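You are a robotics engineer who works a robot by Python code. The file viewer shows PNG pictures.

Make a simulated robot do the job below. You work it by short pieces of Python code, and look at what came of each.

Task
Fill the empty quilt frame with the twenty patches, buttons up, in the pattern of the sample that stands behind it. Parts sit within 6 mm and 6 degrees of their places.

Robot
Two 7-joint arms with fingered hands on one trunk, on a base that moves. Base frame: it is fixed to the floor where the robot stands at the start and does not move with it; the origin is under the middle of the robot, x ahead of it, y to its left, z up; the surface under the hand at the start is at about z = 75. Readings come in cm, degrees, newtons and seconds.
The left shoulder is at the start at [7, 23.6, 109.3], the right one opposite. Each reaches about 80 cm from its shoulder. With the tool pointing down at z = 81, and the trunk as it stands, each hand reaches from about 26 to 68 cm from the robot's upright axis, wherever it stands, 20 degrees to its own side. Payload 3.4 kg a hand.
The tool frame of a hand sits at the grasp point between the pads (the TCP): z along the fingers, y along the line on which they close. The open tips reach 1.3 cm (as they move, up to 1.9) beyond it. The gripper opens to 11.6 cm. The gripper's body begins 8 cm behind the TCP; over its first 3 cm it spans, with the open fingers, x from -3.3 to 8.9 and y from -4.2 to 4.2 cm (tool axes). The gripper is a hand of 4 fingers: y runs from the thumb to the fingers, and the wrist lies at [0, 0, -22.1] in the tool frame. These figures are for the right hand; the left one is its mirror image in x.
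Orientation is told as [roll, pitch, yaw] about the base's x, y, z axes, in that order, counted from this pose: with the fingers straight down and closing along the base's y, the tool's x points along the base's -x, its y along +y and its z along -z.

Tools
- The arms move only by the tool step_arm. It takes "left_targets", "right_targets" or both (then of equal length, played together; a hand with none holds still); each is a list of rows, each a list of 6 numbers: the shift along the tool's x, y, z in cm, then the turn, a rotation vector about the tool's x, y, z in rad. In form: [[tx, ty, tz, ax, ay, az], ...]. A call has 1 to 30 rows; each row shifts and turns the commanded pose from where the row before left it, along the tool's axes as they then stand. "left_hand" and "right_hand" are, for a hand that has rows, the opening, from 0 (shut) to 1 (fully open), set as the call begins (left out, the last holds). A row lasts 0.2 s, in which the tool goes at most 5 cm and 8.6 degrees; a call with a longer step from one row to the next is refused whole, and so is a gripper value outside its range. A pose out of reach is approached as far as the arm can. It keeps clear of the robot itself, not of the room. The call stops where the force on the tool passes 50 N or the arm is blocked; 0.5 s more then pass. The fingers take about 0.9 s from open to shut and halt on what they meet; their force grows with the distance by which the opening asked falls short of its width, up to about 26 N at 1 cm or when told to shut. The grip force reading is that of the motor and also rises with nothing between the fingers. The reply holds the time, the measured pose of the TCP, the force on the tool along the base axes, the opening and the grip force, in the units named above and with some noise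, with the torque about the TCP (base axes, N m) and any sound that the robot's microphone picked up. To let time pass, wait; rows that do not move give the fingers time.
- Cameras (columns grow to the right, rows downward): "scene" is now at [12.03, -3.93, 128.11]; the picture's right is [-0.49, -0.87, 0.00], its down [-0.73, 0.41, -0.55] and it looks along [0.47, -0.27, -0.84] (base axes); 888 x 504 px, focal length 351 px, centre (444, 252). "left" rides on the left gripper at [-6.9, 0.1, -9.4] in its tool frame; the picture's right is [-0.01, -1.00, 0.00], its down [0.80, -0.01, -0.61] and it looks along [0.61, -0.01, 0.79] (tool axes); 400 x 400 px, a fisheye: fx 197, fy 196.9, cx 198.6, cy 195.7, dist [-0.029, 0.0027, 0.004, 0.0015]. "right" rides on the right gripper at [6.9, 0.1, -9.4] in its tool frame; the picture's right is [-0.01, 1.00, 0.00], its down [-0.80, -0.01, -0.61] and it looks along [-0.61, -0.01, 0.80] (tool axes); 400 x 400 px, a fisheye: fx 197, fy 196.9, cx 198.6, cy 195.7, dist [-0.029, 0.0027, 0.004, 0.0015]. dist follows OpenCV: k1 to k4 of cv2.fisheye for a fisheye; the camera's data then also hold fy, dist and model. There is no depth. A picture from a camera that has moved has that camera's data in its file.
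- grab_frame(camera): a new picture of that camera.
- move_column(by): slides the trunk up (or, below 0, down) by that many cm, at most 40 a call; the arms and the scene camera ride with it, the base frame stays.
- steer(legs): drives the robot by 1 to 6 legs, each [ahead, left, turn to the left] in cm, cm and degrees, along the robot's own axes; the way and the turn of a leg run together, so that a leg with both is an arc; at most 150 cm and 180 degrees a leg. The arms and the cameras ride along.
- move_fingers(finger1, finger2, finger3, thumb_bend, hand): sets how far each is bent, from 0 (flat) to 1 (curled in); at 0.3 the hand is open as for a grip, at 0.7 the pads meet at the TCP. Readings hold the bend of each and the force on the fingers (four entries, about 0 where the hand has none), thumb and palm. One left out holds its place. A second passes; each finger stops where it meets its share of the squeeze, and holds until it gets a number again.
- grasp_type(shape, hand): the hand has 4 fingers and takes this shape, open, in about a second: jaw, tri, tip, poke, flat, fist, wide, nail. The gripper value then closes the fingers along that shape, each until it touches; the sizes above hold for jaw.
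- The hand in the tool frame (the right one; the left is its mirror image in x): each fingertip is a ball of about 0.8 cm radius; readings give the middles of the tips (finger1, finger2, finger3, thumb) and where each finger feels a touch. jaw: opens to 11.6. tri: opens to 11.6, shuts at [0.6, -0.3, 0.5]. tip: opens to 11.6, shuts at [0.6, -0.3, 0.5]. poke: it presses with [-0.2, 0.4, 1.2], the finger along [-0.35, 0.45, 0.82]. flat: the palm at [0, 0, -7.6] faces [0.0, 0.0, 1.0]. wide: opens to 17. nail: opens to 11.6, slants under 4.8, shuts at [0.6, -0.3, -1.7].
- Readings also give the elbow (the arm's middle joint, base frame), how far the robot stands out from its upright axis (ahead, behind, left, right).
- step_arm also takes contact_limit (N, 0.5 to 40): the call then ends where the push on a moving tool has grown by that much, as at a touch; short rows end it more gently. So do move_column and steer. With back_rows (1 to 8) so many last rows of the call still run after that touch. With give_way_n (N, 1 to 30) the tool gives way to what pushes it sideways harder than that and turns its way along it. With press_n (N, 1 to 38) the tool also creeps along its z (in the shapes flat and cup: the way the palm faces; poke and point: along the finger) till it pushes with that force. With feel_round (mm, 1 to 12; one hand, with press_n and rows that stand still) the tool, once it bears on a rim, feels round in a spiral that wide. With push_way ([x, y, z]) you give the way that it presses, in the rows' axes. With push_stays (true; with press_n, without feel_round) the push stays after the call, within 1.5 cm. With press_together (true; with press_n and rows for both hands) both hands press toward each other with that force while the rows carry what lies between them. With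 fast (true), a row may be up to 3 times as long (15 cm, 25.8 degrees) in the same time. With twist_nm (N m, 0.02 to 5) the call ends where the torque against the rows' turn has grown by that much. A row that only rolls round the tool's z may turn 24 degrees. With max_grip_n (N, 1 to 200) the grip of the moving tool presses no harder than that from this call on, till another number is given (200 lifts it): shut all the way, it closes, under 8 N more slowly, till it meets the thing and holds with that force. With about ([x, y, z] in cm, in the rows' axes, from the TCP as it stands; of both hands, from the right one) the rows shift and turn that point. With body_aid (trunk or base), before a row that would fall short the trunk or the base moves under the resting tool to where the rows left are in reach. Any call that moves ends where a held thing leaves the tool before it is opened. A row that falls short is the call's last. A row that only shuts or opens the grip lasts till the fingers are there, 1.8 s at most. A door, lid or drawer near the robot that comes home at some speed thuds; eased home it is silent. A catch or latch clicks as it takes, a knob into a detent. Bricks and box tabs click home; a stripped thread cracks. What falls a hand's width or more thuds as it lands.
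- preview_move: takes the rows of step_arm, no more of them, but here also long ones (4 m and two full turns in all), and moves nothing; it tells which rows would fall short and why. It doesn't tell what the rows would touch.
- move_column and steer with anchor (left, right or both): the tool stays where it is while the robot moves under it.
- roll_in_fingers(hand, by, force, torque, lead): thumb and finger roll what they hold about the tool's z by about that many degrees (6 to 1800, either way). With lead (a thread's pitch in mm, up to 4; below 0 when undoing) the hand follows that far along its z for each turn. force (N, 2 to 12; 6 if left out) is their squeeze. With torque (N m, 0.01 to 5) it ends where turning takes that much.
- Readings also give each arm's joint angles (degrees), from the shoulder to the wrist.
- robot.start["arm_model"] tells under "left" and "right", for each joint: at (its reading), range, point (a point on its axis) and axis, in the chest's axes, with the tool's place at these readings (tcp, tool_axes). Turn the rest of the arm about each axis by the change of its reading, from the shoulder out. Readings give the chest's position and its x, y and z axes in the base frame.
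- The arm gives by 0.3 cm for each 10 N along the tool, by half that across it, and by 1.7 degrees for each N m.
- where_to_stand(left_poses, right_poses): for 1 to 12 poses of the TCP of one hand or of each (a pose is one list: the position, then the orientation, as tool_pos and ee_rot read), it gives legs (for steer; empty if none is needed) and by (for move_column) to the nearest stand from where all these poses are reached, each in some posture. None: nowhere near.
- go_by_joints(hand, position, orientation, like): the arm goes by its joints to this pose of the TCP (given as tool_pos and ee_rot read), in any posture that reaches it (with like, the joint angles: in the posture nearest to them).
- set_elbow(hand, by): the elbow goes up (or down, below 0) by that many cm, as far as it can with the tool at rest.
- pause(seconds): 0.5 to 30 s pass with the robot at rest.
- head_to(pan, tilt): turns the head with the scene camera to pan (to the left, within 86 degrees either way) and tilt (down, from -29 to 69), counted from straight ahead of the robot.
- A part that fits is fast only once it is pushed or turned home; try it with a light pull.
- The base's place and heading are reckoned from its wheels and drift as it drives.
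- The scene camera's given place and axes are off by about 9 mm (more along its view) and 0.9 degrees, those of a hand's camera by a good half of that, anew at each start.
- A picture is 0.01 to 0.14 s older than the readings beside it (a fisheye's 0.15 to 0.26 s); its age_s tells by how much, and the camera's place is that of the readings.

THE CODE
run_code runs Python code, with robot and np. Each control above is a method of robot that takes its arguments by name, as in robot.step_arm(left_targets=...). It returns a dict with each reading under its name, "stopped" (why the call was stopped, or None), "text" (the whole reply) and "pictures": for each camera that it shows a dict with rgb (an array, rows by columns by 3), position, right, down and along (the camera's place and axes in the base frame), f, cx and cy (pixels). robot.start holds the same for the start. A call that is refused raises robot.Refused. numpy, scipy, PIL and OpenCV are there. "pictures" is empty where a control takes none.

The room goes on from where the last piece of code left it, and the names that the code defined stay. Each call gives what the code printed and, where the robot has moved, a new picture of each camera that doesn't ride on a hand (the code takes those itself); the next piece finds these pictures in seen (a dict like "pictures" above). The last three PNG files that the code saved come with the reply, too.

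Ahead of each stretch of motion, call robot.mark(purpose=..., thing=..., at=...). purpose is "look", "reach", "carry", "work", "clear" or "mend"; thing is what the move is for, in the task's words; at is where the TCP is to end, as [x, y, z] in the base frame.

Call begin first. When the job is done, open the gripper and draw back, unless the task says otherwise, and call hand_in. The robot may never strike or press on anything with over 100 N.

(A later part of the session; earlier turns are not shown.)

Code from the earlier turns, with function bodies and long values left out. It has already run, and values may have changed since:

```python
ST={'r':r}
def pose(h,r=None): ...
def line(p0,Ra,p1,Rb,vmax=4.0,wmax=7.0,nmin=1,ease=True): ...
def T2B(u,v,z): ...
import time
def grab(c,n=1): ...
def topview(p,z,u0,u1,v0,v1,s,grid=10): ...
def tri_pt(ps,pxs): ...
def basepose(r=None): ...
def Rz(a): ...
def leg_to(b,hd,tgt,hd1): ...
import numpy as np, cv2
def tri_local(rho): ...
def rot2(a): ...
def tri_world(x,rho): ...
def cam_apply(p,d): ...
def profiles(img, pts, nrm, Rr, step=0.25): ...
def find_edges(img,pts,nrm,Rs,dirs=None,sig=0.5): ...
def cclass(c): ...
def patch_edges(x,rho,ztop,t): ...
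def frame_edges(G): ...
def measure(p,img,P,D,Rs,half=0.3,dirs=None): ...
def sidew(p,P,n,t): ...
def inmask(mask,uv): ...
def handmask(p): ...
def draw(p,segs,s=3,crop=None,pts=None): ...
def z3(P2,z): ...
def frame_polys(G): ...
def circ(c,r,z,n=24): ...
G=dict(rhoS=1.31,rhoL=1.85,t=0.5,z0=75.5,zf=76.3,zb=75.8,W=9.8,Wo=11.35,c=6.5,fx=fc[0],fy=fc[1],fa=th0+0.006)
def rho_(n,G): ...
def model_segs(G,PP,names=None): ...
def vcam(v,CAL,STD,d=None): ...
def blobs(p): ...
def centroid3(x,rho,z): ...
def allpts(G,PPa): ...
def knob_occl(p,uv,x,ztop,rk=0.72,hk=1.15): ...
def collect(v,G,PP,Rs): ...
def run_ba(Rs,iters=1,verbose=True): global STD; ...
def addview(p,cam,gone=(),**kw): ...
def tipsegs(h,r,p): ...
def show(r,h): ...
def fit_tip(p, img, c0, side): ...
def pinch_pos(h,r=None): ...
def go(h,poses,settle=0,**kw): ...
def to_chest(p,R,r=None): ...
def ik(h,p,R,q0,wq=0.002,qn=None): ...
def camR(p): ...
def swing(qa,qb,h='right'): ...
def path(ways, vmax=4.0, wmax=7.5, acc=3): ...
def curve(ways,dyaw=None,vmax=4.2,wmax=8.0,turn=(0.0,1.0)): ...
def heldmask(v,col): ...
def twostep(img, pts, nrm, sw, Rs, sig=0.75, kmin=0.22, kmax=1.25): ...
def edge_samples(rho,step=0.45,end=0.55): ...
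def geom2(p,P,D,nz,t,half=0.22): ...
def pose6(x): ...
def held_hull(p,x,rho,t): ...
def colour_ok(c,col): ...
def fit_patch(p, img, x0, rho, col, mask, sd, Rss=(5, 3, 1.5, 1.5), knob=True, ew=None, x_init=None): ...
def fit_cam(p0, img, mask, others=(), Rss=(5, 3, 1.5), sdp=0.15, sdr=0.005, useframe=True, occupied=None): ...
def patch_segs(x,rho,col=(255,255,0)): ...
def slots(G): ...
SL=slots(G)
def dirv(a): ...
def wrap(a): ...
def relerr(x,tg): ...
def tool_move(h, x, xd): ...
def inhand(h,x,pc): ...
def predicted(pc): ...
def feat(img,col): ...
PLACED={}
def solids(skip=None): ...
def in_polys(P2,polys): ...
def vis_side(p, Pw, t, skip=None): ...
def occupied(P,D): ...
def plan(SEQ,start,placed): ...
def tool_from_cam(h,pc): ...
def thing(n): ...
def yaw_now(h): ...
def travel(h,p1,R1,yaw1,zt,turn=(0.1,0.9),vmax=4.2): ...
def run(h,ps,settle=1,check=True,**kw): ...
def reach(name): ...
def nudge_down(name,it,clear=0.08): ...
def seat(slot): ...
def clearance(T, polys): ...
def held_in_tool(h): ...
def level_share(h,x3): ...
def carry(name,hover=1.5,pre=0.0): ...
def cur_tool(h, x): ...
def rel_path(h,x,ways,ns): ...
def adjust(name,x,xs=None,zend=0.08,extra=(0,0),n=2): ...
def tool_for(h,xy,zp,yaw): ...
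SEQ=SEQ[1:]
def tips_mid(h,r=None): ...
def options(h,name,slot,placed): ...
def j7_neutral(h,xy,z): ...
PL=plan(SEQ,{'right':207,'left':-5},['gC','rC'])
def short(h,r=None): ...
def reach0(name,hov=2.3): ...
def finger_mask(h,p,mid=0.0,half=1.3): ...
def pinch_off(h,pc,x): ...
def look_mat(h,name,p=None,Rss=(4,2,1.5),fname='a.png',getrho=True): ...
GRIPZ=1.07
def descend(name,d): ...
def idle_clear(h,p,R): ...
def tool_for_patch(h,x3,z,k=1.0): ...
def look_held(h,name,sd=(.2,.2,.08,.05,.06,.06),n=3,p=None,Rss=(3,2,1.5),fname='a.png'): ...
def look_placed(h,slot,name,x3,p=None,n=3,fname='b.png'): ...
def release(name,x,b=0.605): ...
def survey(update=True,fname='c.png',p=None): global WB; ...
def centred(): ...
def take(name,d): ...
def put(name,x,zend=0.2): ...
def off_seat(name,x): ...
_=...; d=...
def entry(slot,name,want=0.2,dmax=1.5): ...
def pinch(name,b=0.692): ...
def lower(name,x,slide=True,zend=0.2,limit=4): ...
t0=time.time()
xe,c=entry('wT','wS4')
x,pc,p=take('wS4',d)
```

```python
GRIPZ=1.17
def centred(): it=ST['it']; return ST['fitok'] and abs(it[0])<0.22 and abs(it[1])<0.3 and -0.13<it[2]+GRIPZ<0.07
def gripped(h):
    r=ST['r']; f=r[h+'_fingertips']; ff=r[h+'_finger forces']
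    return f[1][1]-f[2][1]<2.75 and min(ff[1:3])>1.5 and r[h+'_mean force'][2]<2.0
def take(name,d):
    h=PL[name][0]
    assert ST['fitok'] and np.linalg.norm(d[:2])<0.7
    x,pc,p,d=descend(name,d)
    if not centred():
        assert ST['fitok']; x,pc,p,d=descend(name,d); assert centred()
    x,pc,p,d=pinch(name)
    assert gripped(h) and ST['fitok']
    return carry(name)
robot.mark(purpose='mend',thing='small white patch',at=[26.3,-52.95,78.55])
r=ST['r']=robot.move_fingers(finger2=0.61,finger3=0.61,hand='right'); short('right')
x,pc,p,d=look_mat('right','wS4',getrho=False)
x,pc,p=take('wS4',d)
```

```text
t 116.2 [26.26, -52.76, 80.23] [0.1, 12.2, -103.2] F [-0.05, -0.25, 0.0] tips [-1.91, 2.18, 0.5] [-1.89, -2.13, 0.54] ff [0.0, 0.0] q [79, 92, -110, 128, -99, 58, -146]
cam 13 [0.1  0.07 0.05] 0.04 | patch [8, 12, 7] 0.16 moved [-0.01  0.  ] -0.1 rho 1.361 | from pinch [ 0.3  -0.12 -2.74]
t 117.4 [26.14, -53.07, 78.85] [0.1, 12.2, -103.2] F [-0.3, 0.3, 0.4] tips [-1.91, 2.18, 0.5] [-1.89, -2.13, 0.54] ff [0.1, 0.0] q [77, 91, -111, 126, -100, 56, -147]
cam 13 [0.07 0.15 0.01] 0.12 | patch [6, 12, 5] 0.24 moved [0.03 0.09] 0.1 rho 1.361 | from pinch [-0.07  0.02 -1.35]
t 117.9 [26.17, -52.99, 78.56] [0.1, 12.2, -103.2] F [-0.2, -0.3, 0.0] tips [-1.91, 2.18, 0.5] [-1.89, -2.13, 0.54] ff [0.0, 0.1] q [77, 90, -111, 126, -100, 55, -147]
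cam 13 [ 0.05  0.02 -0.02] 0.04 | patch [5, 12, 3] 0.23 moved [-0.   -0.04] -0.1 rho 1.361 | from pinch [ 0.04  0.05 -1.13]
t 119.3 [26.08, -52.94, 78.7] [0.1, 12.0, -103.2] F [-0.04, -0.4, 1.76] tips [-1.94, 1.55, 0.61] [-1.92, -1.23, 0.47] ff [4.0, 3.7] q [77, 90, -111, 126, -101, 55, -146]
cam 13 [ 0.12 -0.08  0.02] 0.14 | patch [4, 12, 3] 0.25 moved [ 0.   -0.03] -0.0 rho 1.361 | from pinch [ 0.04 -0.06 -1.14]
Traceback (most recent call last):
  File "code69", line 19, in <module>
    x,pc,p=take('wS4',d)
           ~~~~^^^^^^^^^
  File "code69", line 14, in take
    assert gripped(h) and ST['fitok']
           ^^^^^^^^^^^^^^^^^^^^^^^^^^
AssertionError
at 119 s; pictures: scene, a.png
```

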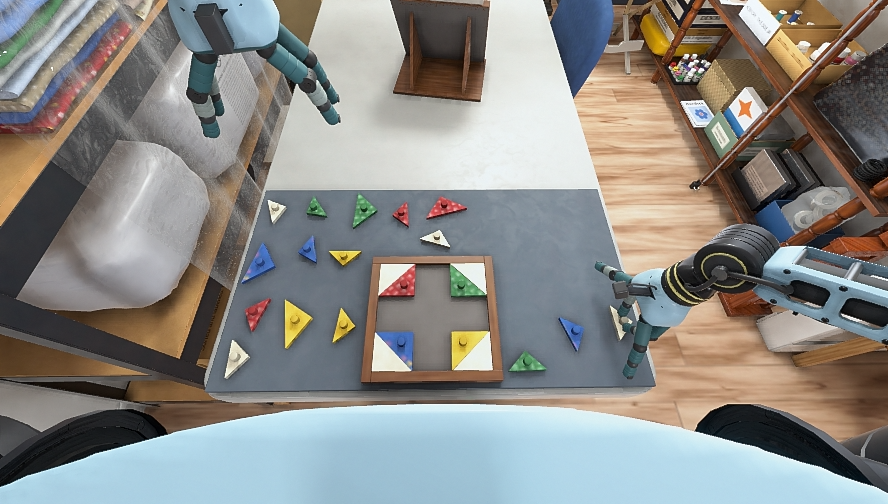

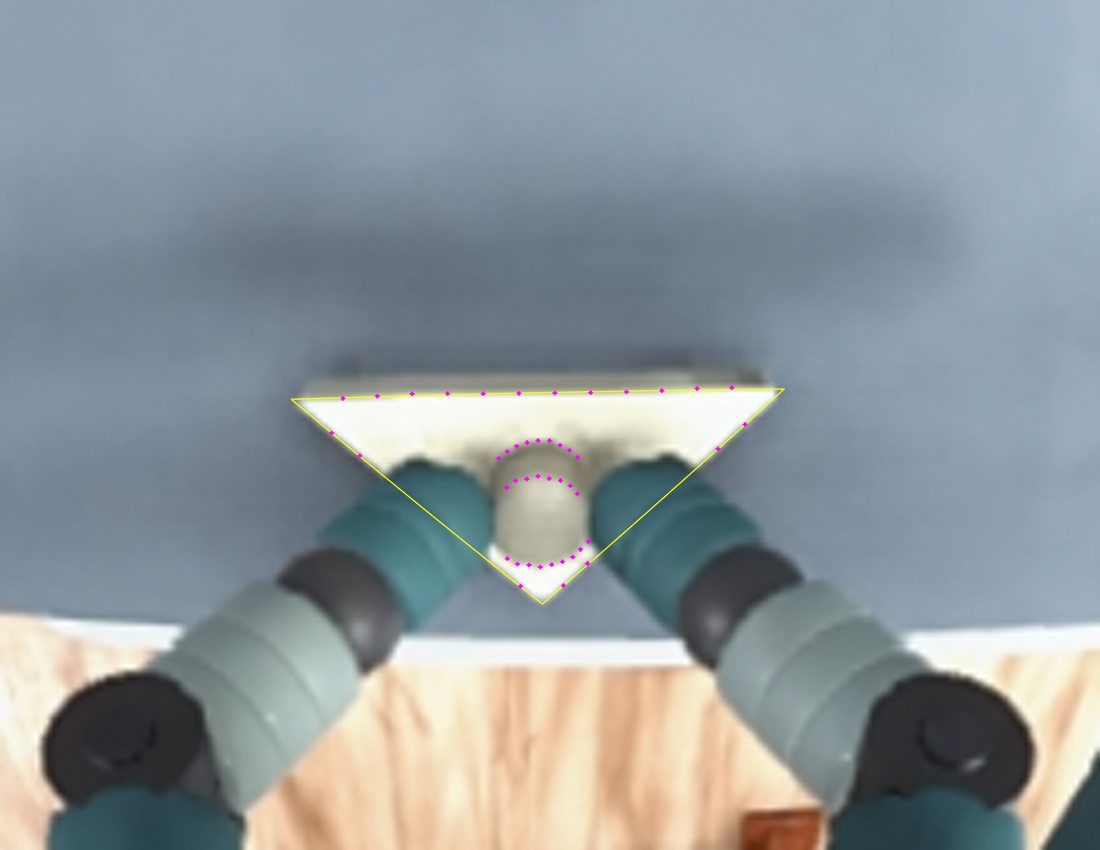

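```python
GRIPZ=1.25
def centred(): it=ST['it']; return ST['fitok'] and abs(it[0])<0.22 and abs(it[1])<0.3 and -0.13<it[2]+GRIPZ<0.1
p0,Ra=pose('right'); run('right',[(p0,Ra),(p0+[0,0,0.2],Ra)],settle=0,check=False); short('right')
x,pc,p,d=pinch('wS4'); show(ST['r'],'right')
assert gripped('right')
x,pc,p=carry('wS4')
```

```text
t 119.9 [26.24, -52.82, 78.72] [0.1, 12.0, -103.2] F [-0.3, -0.8, 1.0] tips [-1.86, 1.58, 0.63] [-1.88, -1.07, 0.56] ff [3.2, 3.1] q [77, 90, -111, 126, -100, 56, -146]
t 120.7 [26.26, -52.8, 78.73] [0.1, 12.1, -103.2] F [-0.1, 0.04, -0.01] tips [-1.98, 1.4, 0.57] [-1.88, -1.19, 0.53] ff [3.9, 3.7] q [77, 90, -111, 126, -100, 56, -147]
cam 13 [0.04 0.08 0.11] 0.05 | patch [4, 12, 3] 0.31 moved [0.08 0.05] 0.4 rho 1.361 | from pinch [ 0.05 -0.02 -1.16]
t: 120.7; right_tool_pos: [26.26, -52.8, 78.73]; right_ee_rot: [0.1, 12.1, -103.2]; right_ft_force: [-0.7, -0.4, 0.2]; right_mean force: [-0.1, 0.04, -0.01]; right_ft_torque: [0.0, 0.05, 0.01]; right_finger_gap: 17.1; right_gripper_force: 3.5; right_shape: fingers; right_bend: [0.0, 0.65, 0.67, 0.1]; right_finger forces: [0.0, 3.9, 3.7, 0.0, 0.0, 0.0]; right_fingertips: [[1.9, 9.44, -1.39], [-1.98, 1.4, 0.57], [-1.88, -1.19, 0.53], [1.93, -9.09, -1.11]]; right_touch: [-, [-1.98, 0.91, 0.61], [-1.9, -0.57, 0.68], -]; right_joint angles: [76.9, 90.4, -111.1, 125.8, -100.3, 55.5, -146.6]; right_elbow: [0.06, -66.78, 115.31]; robot x, y, heading: [3.77, -15.35, -14.5]; chest position: [4.17, -15.02, 116.77]
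t 125.3 [44.84, -24.67, 80.84] [0.3, 12.3, 151.0] F [0.0, 0.29, -0.24] tips [-1.98, 1.4, 0.57] [-1.91, -1.09, 0.54] ff [3.6, 3.7] q [72, 14, -97, 98, -122, 85, 13]
aim [ 44.91 -24.55  80.97] 15 rows; entry offset [-0.92  0.57] clear 0.2 level 1
cam 119 [0.02 0.04 0.13] [ 0.11 -0.03  0.02] 0.13 | patch [3, 12, 3] 0.19 sd [0.02 0.02 0.06] [0.7 1.6 1.3] slip [ 0.02 -0.05  0.05] [ 0.1 -2.7  1.3]
along apex 0.98 across -0.31 z 1.40 yaw -13.6 tilt -2.5 1.7 in tool [-2.12  0.12  1.59]
at 125 s; pictures: scene, a.png
```

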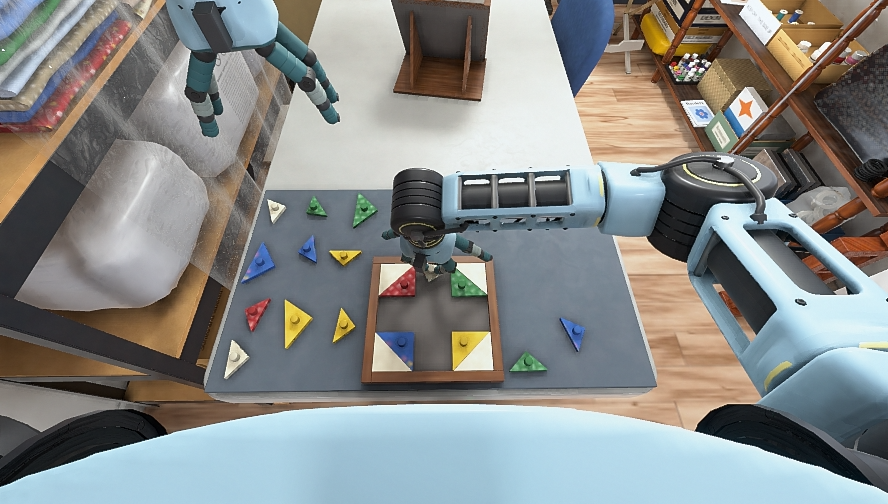

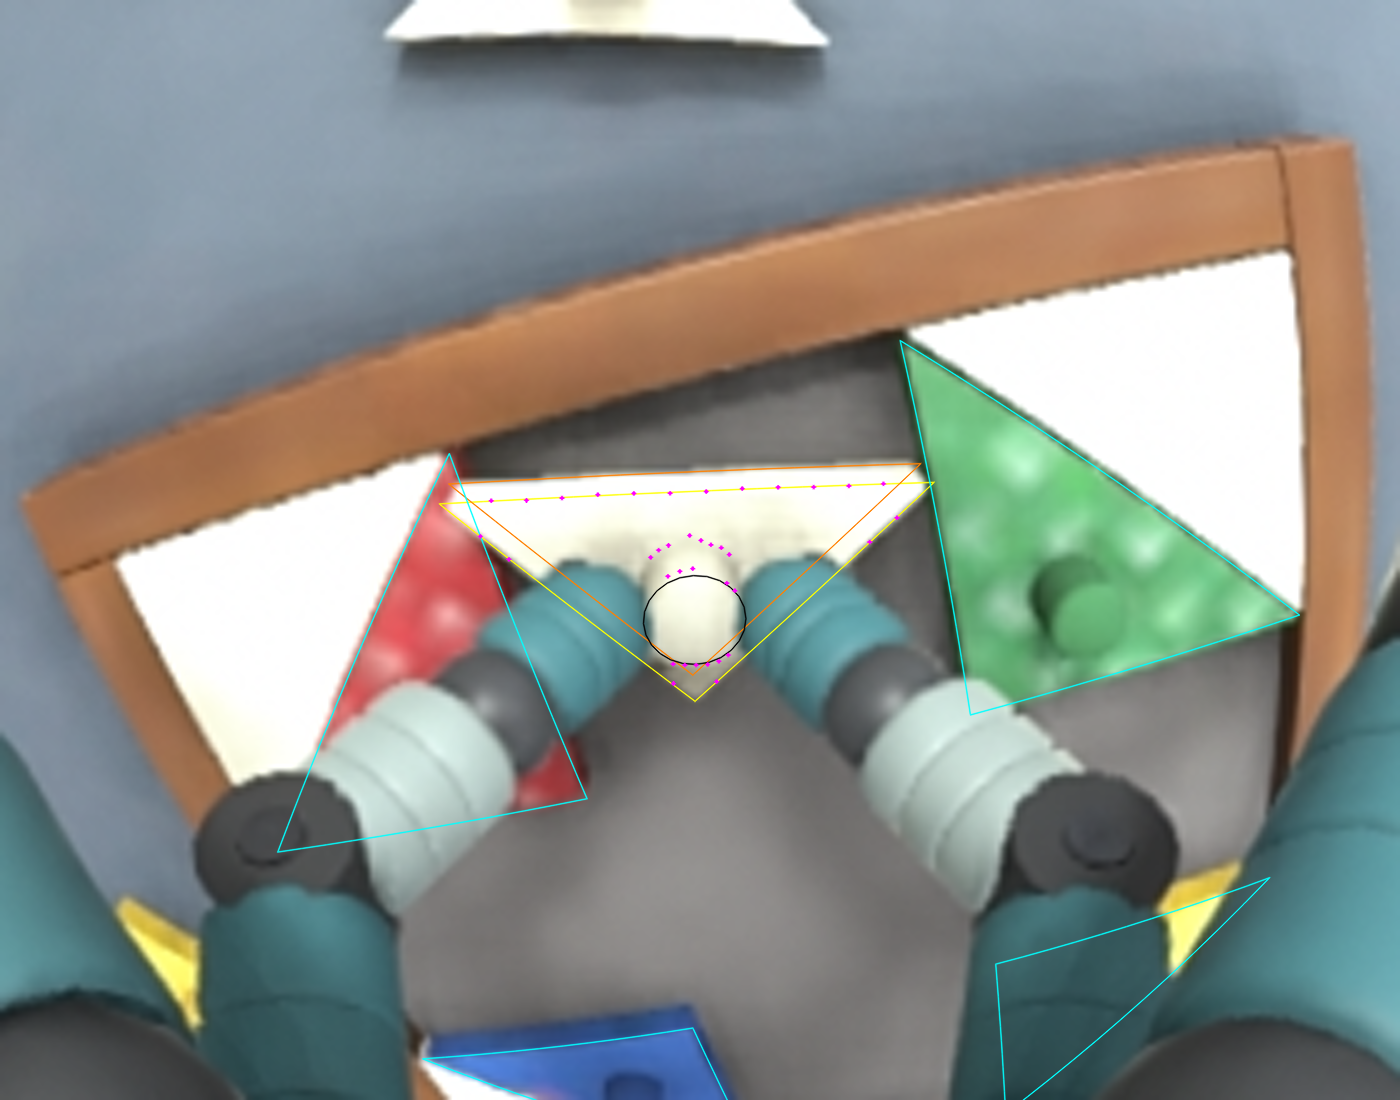

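```python
x,pc,p=put('wS4',x)
```

```text
t 127.7 [45.93, -24.78, 79.65] [2.5, 10.6, 165.0] F [-0.24, 0.37, -0.31] tips [-1.98, 1.4, 0.57] [-1.91, -1.09, 0.54] ff [3.6, 3.9] q [72, 14, -98, 94, -119, 81, -4]
cam 87 [0.03 0.1  0.06] [ 0.14 -0.12  0.62] 0.17 | patch [3, 9, 3] 0.12 sd [0.04 0.02 0.06] [0.7 1.4 0.9] slip [ 0.01 -0.01  0.01] [ 0.1 -0.1  1. ]
along apex -0.01 across 0.08 z 0.20 yaw -0.5 tilt -0.3 1.0 | from seat: along apex 0.11 across 0.08 z 0.20 yaw -0.5 tilt -0.3 1.0 level 1 off 0.16
at 128 s; pictures: scene, a.png
```

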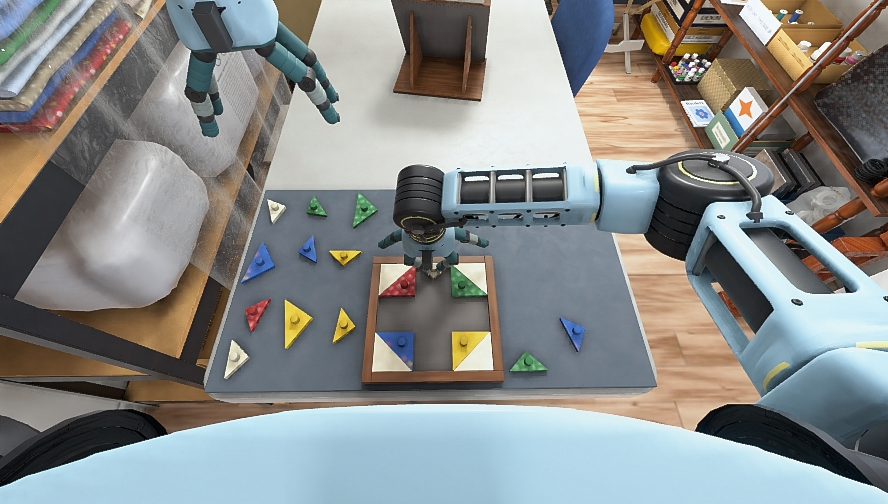

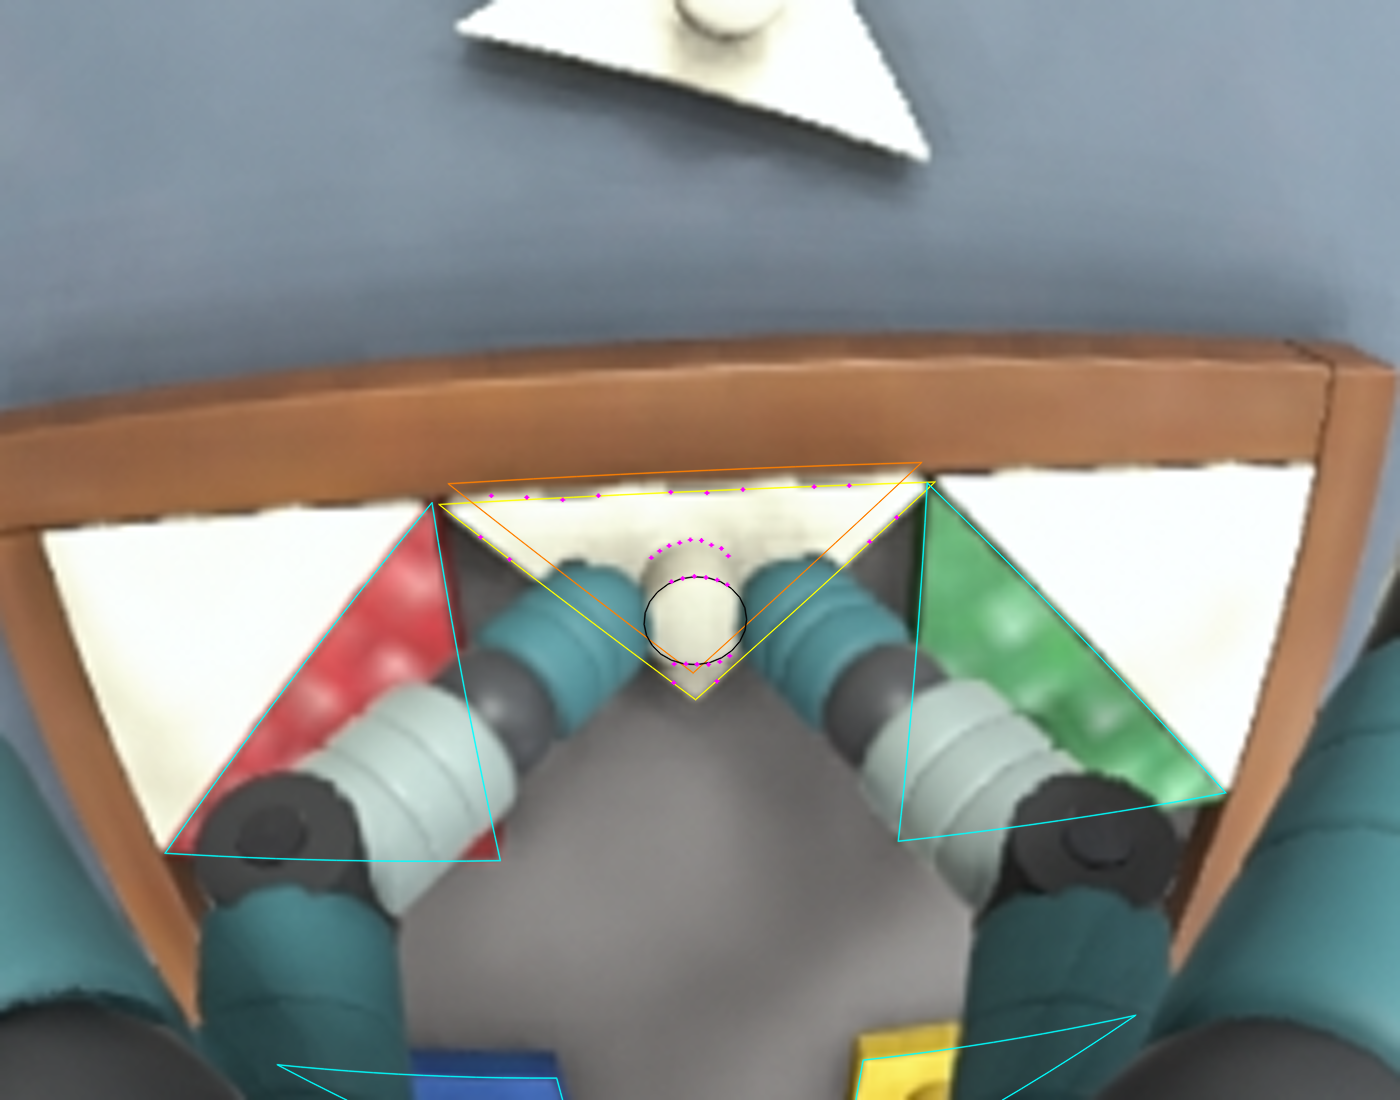

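```python
x,pc,p=adjust('wS4',x,zend=0.05,extra=(-0.03,0)); print(off_seat('wS4',x))
def finish(name,x,nxt,tol=0.13):
    assert off_seat(name,x)<tol and x[2]-G['zf']<0.25 and ST['fitok']
    release(name,x)
    if nxt:
        reach0(nxt); out=look_mat(PL[nxt][0],nxt); survey(); return out
x,pc,p,d=finish('wS4',x,'gS2')
```

```text
t 128.6 [46.12, -24.76, 79.44] [2.6, 10.4, 165.6] F [-2.23, 0.52, 1.23] tips [-1.98, 1.4, 0.57] [-1.91, -1.09, 0.54] ff [4.8, 4.1] q [72, 13, -98, 94, -119, 81, -5]
cam 89 [-0.01  0.06  0.22] [0.21 0.05 0.04] 0.16 | patch [3, 12, 3] 0.12 sd [0.03 0.02 0.05] [0.6 1.3 0.8] slip [-0.06 -0.01  0.05] [-0.8 -0.2 -1.3]
along apex -0.09 across 0.07 z 0.16 yaw -0.3 tilt -0.5 -0.5 | from seat: along apex 0.03 across 0.07 z 0.16 yaw -0.3 tilt -0.5 -0.5
0.08762258532491676
t 129.9 [46.1, -24.78, 79.47] [2.6, 10.4, 165.6] F [-0.72, -0.11, 0.43] tips [-1.88, 2.33, 0.47] [-1.89, -2.2, 0.57] ff [0.0, 0.0] q [72, 13, -98, 94, -119, 80, -4]
placed: cam 93 0.17 | patch [4, 12, 5] 0.17 along apex -0.03 across 0.04 z -0.00 yaw -0.3 tilt -0.1 0.4
t 133.6 [23.78, -37.14, 80.01] [-0.3, 12.1, 86.8] F [0.08, 0.33, -0.25] tips [-1.88, 2.33, 0.47] [-1.89, -2.2, 0.57] ff [0.1, 0.0] q [57, 49, -98, 140, -131, 98, 83]
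aim [ 23.71 -37.22  79.82] 11 rows
cam 51 [ 0.05 -0.11  0.14] 0.1 | patch [8, 12, 4] 0.16 moved [ 0.   -0.01] -0.0 rho 1.326 | from pinch [-0.1  -0.02 -2.31]
survey cam 309 [-0.09 -0.03 -0.15] 0.11
gC [12, 18, 12] [-0.02 0.03 0.5] was [-0.00 0.06 0.5]
rC [12, 18, 11] [-0.04 0.03 0.0] was [-0.03 0.02 0.1]
yC [12, 18, 12] [-0.04 0.10 -0.5] was [-0.05 0.11 -0.6]
bC [12, 15, 11] [-0.01 -0.08 -0.0] was [-0.01 -0.08 0.0]
wT [8, 8, 8] [-0.06 0.04 -0.4] was [-0.03 0.04 -0.3]
at 134 s; pictures: scene, b.png, a.png, c.png
```

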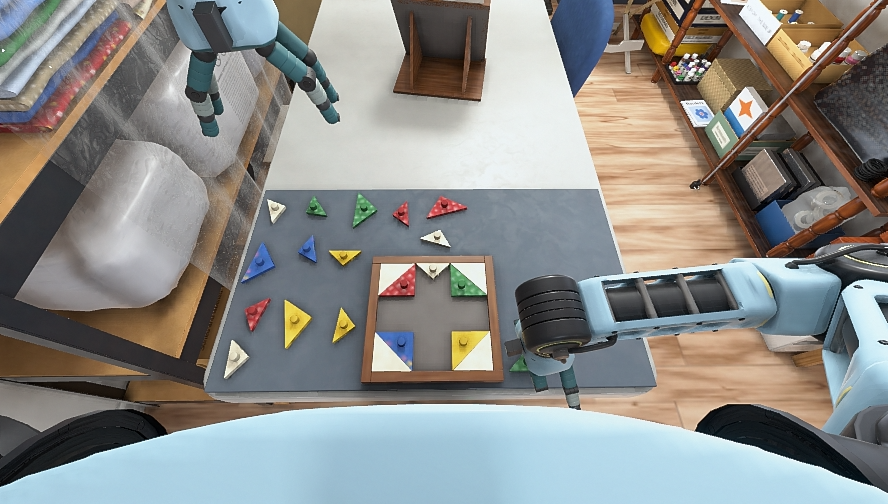

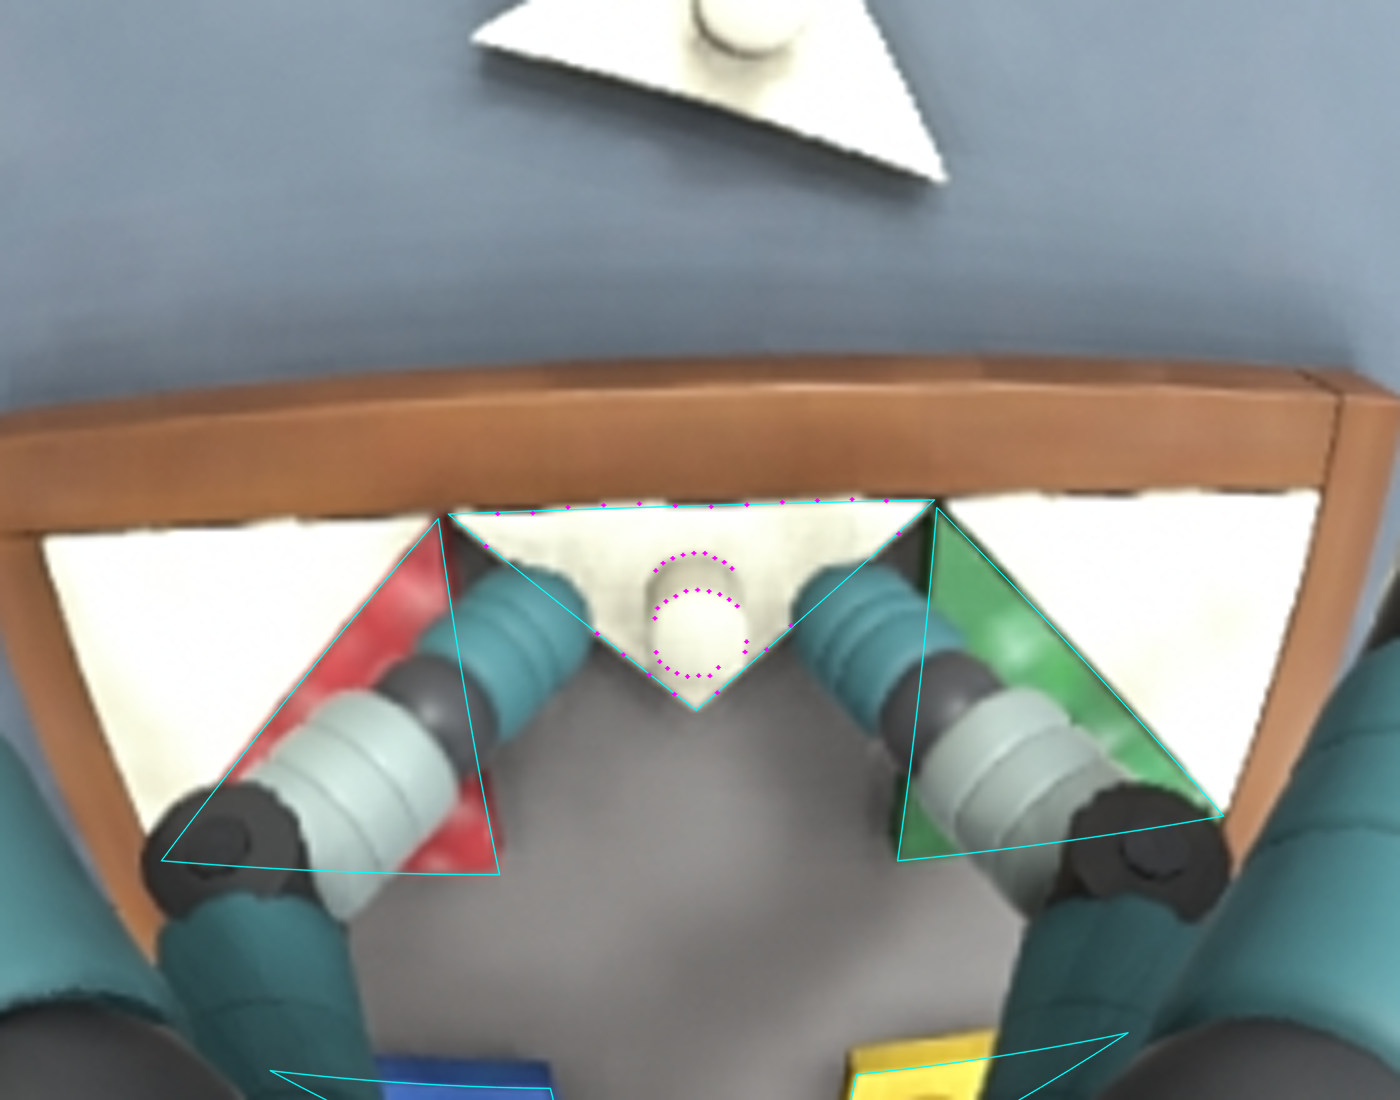

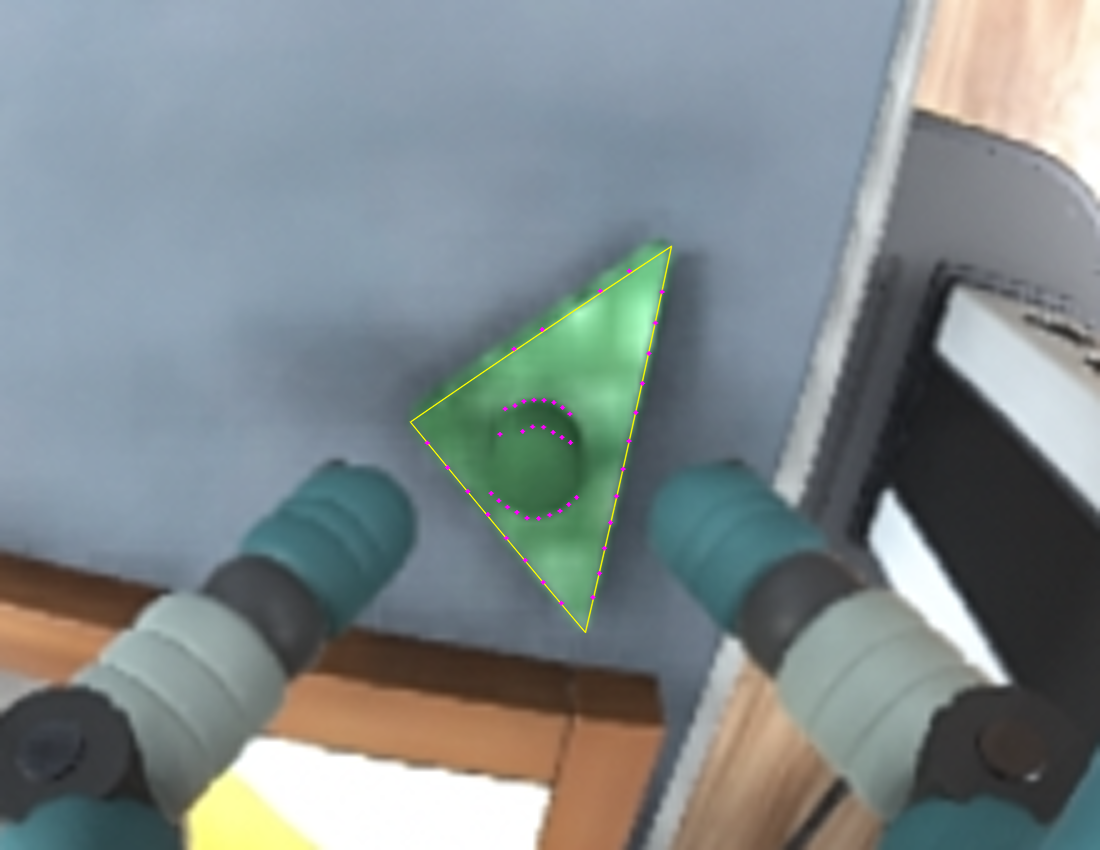

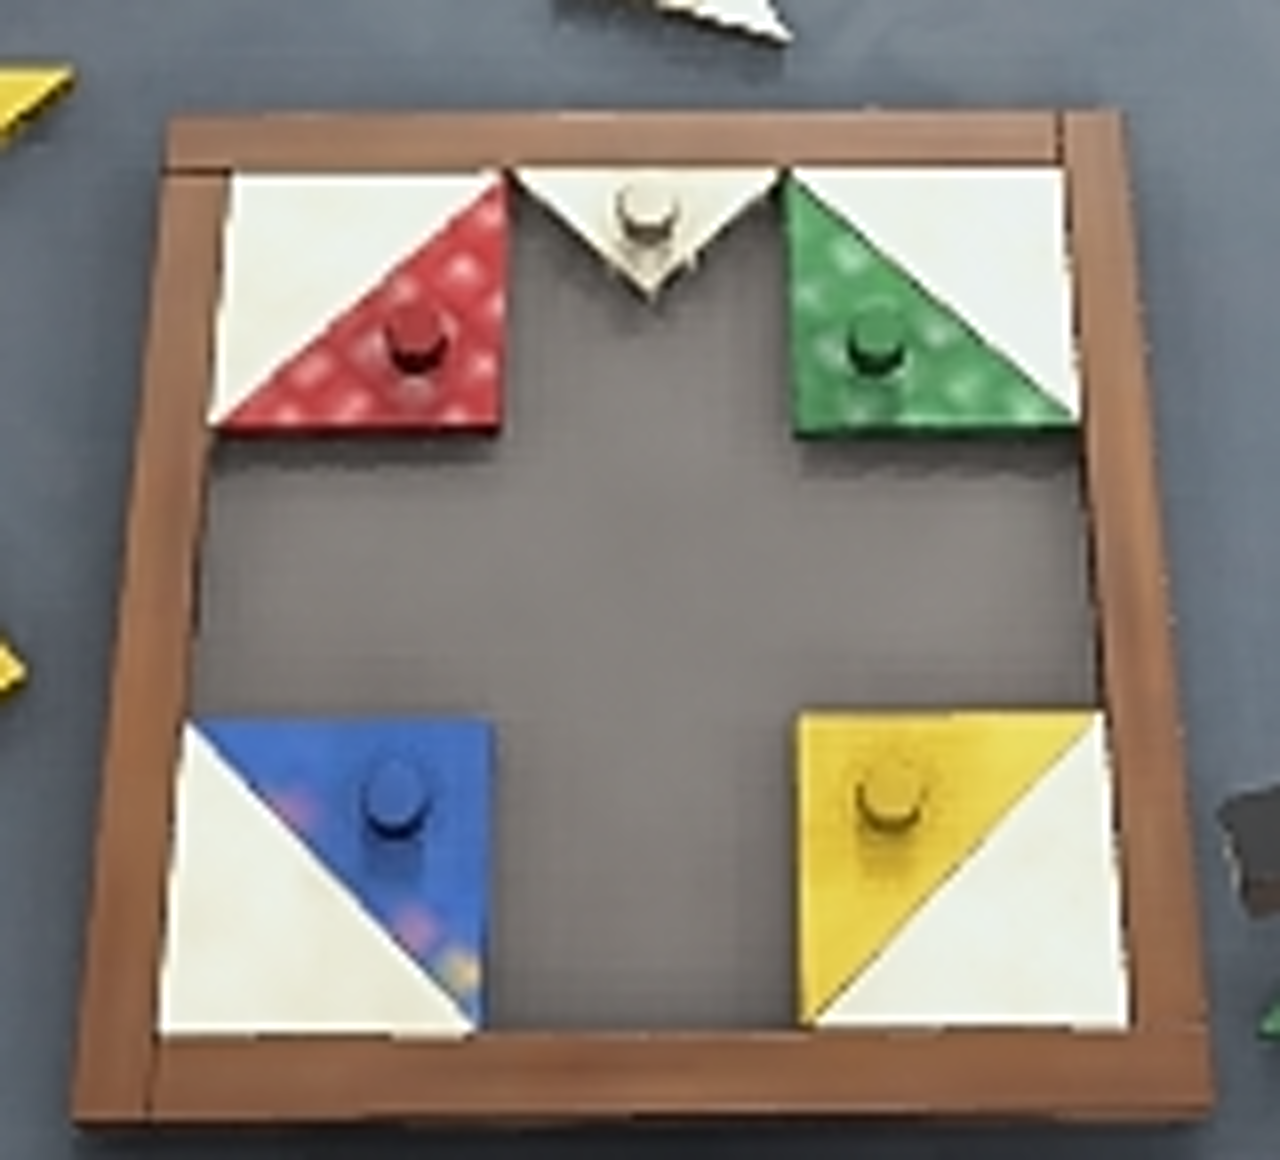

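```python
import inspect
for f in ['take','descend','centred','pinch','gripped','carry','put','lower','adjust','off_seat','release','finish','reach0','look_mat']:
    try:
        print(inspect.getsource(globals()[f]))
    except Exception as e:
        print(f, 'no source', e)
print(PL); print(SEQ); print(PLACED.keys() if hasattr(PLACED,'keys') else PLACED)
print(d)
```

```text
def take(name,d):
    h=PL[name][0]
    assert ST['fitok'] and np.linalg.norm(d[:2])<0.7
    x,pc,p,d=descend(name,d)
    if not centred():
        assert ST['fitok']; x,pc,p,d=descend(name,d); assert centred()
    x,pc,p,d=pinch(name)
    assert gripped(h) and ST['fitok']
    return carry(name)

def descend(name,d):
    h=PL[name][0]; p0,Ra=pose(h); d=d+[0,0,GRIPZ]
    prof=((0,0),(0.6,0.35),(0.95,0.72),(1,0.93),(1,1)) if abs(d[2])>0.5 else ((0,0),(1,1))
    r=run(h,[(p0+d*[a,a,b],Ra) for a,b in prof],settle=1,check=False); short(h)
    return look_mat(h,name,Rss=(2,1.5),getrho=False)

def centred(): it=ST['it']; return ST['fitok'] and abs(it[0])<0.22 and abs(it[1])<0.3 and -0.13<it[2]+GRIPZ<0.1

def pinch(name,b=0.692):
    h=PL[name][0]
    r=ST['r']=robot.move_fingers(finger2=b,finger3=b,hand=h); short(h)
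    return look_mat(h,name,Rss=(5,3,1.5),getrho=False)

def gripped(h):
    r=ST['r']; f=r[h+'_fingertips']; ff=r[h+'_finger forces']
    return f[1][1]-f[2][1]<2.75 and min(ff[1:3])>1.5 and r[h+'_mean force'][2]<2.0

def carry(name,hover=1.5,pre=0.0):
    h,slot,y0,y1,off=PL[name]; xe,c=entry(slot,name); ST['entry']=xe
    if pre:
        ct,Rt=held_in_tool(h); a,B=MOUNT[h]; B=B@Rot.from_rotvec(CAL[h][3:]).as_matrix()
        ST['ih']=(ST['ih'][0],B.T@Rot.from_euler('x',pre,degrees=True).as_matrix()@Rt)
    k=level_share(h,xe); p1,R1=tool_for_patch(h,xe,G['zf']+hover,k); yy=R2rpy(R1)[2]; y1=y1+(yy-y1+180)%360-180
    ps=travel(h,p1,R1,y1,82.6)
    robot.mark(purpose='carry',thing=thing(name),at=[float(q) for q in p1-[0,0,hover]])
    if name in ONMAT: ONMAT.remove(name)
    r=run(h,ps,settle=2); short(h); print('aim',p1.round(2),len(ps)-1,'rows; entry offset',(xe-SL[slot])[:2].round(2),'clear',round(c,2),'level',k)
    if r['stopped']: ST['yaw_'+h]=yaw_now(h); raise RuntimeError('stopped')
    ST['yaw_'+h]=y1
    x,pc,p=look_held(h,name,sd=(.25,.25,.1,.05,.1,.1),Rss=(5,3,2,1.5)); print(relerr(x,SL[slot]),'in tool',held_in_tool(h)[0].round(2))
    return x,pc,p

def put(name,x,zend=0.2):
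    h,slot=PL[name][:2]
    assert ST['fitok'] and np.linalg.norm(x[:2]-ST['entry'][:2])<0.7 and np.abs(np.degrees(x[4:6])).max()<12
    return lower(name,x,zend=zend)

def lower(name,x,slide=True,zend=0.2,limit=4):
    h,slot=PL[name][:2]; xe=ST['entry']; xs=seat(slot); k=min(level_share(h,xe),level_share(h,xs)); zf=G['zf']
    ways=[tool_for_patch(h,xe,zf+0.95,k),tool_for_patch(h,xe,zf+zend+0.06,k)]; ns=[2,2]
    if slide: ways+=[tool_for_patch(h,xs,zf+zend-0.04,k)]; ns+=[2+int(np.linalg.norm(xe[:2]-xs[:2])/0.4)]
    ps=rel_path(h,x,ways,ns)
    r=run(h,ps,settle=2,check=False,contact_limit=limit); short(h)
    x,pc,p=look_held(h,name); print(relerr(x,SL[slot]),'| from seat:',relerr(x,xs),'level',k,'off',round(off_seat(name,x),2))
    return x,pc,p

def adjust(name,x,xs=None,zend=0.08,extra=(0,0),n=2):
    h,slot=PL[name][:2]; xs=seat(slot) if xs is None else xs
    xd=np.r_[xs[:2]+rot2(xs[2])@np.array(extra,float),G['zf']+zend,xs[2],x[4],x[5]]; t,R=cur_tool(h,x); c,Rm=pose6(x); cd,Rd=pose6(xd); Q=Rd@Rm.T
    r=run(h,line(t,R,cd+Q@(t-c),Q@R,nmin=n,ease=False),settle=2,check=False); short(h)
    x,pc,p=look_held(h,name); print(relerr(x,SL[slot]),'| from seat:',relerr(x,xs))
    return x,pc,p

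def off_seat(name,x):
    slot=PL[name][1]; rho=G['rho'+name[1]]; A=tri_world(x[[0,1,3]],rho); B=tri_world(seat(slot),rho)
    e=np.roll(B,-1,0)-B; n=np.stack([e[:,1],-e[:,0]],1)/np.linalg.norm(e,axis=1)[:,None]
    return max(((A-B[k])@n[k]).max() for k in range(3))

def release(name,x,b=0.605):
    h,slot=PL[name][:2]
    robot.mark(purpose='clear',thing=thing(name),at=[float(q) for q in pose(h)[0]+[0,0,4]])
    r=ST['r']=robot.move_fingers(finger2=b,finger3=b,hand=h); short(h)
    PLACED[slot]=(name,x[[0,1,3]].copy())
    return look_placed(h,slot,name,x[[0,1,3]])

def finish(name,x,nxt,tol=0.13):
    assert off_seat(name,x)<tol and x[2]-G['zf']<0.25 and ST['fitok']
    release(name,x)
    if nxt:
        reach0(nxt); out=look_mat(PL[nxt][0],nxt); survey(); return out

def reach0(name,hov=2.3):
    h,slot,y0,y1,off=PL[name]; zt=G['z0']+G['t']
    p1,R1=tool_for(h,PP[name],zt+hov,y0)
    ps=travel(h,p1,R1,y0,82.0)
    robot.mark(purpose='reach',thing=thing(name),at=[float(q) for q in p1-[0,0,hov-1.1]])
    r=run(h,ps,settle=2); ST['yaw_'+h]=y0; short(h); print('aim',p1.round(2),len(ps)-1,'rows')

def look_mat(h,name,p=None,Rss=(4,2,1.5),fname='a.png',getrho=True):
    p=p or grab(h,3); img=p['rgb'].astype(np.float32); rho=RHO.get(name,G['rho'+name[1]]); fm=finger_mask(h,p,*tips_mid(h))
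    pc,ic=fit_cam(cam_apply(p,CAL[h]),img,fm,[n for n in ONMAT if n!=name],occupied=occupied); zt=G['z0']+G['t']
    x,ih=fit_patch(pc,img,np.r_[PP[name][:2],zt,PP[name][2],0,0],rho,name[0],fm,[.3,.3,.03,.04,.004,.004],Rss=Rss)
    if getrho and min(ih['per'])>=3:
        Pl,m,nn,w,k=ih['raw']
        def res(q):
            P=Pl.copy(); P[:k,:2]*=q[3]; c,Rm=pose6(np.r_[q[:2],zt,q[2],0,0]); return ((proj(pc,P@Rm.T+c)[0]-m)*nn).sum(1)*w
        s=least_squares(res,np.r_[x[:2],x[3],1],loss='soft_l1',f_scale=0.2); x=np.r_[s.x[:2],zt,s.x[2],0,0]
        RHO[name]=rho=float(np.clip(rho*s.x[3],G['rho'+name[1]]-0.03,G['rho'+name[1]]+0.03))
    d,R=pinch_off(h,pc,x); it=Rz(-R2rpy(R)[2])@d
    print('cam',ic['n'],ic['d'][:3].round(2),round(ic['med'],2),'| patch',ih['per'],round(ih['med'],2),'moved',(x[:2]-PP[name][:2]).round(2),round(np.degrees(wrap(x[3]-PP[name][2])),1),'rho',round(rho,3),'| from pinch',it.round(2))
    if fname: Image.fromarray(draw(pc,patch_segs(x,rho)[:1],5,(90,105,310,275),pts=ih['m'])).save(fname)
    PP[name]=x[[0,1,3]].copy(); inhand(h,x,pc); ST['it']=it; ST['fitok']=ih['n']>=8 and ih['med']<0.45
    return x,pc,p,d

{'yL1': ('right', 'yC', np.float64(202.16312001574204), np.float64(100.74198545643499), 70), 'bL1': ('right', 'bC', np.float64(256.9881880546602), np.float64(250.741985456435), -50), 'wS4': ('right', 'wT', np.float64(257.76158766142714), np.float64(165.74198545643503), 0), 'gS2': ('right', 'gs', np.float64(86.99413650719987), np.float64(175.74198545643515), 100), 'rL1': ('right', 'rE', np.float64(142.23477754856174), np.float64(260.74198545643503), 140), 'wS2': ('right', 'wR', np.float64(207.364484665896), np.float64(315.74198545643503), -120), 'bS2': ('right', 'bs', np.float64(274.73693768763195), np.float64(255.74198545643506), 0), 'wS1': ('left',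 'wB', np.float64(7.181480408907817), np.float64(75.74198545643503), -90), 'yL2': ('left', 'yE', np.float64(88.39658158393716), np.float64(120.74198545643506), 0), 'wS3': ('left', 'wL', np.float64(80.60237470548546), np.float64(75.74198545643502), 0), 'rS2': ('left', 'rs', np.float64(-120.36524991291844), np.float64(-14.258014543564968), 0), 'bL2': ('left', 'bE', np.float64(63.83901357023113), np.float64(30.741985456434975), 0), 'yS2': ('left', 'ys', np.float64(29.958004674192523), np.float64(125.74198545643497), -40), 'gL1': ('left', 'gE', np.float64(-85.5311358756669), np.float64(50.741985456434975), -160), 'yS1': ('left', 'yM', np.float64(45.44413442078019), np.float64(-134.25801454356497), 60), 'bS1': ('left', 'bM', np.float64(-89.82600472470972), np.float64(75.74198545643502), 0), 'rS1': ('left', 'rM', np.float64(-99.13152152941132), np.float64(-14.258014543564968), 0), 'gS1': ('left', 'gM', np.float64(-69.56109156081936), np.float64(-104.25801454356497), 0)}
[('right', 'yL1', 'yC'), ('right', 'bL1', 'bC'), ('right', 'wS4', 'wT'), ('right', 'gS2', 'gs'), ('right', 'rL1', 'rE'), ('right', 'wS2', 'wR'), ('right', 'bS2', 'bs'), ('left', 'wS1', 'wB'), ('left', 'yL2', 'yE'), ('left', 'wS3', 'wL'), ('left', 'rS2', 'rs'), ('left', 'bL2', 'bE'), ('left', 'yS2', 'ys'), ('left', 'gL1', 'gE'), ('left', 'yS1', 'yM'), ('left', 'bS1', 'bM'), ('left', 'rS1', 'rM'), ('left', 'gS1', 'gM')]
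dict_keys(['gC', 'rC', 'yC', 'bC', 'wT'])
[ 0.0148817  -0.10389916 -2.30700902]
at 134 s; pictures: none, as the robot has not moved
```

```python
x,pc,p=take('gS2',d)
```

```text
t 134.8 [23.56, -37.01, 78.64] [-0.3, 12.1, 86.8] F [0.1, -0.3, -0.5] tips [-1.88, 2.33, 0.47] [-1.89, -2.2, 0.57] ff [0.1, 0.0] q [56, 48, -100, 139, -133, 97, 83]
cam 49 [-0.03 -0.05 -0.  ] 0.11 | patch [7, 12, 7] 0.27 moved [ 0.   -0.02] 0.2 rho 1.326 | from pinch [-0.13  0.   -1.2 ]
t 136.3 [23.59, -37.0, 78.66] [-0.3, 12.1, 86.8] F [0.1, 0.07, 0.05] tips [-1.9, 1.22, 0.61] [-1.95, -1.29, 0.58] ff [4.0, 3.9] q [56, 48, -100, 139, -133, 97, 83]
cam 41 [-0.01 -0.05  0.04] 0.11 | patch [4, 7, 8] 0.23 moved [0.08 0.01] -0.7 rho 1.326 | from pinch [-0.13  0.01 -1.16]
STOPPED stopped in row 10 (right hand): the held thing left the tool; the commanded pose is now the measured one
t 138.6 [35.17, -30.99, 82.99] [-0.1, 11.9, 137.9] F [-1.6, -1.1, 0.5] tips [-1.94, 0.94, 0.46] [-1.9, -0.94, 0.46] ff [0.0, 0.1] q [70, 33, -97, 126, -124, 92, 33]
aim [ 43.1  -25.52  80.97] 13 rows; entry offset [-0.39  0.32] clear 0.21 level 1
Traceback (most recent call last):
  File "code74", line 1, in <module>
    x,pc,p=take('gS2',d)
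           ~~~~^^^^^^^^^
  File "code69", line 15, in take
    return carry(name)
  File "code55", line 29, in carry
    if r['stopped']: ST['yaw_'+h]=yaw_now(h); raise RuntimeError('stopped')
                                              ^^^^^^^^^^^^^^^^^^^^^^^^^^^^^
RuntimeError: stopped
at 139 s; pictures: scene, a.png
```

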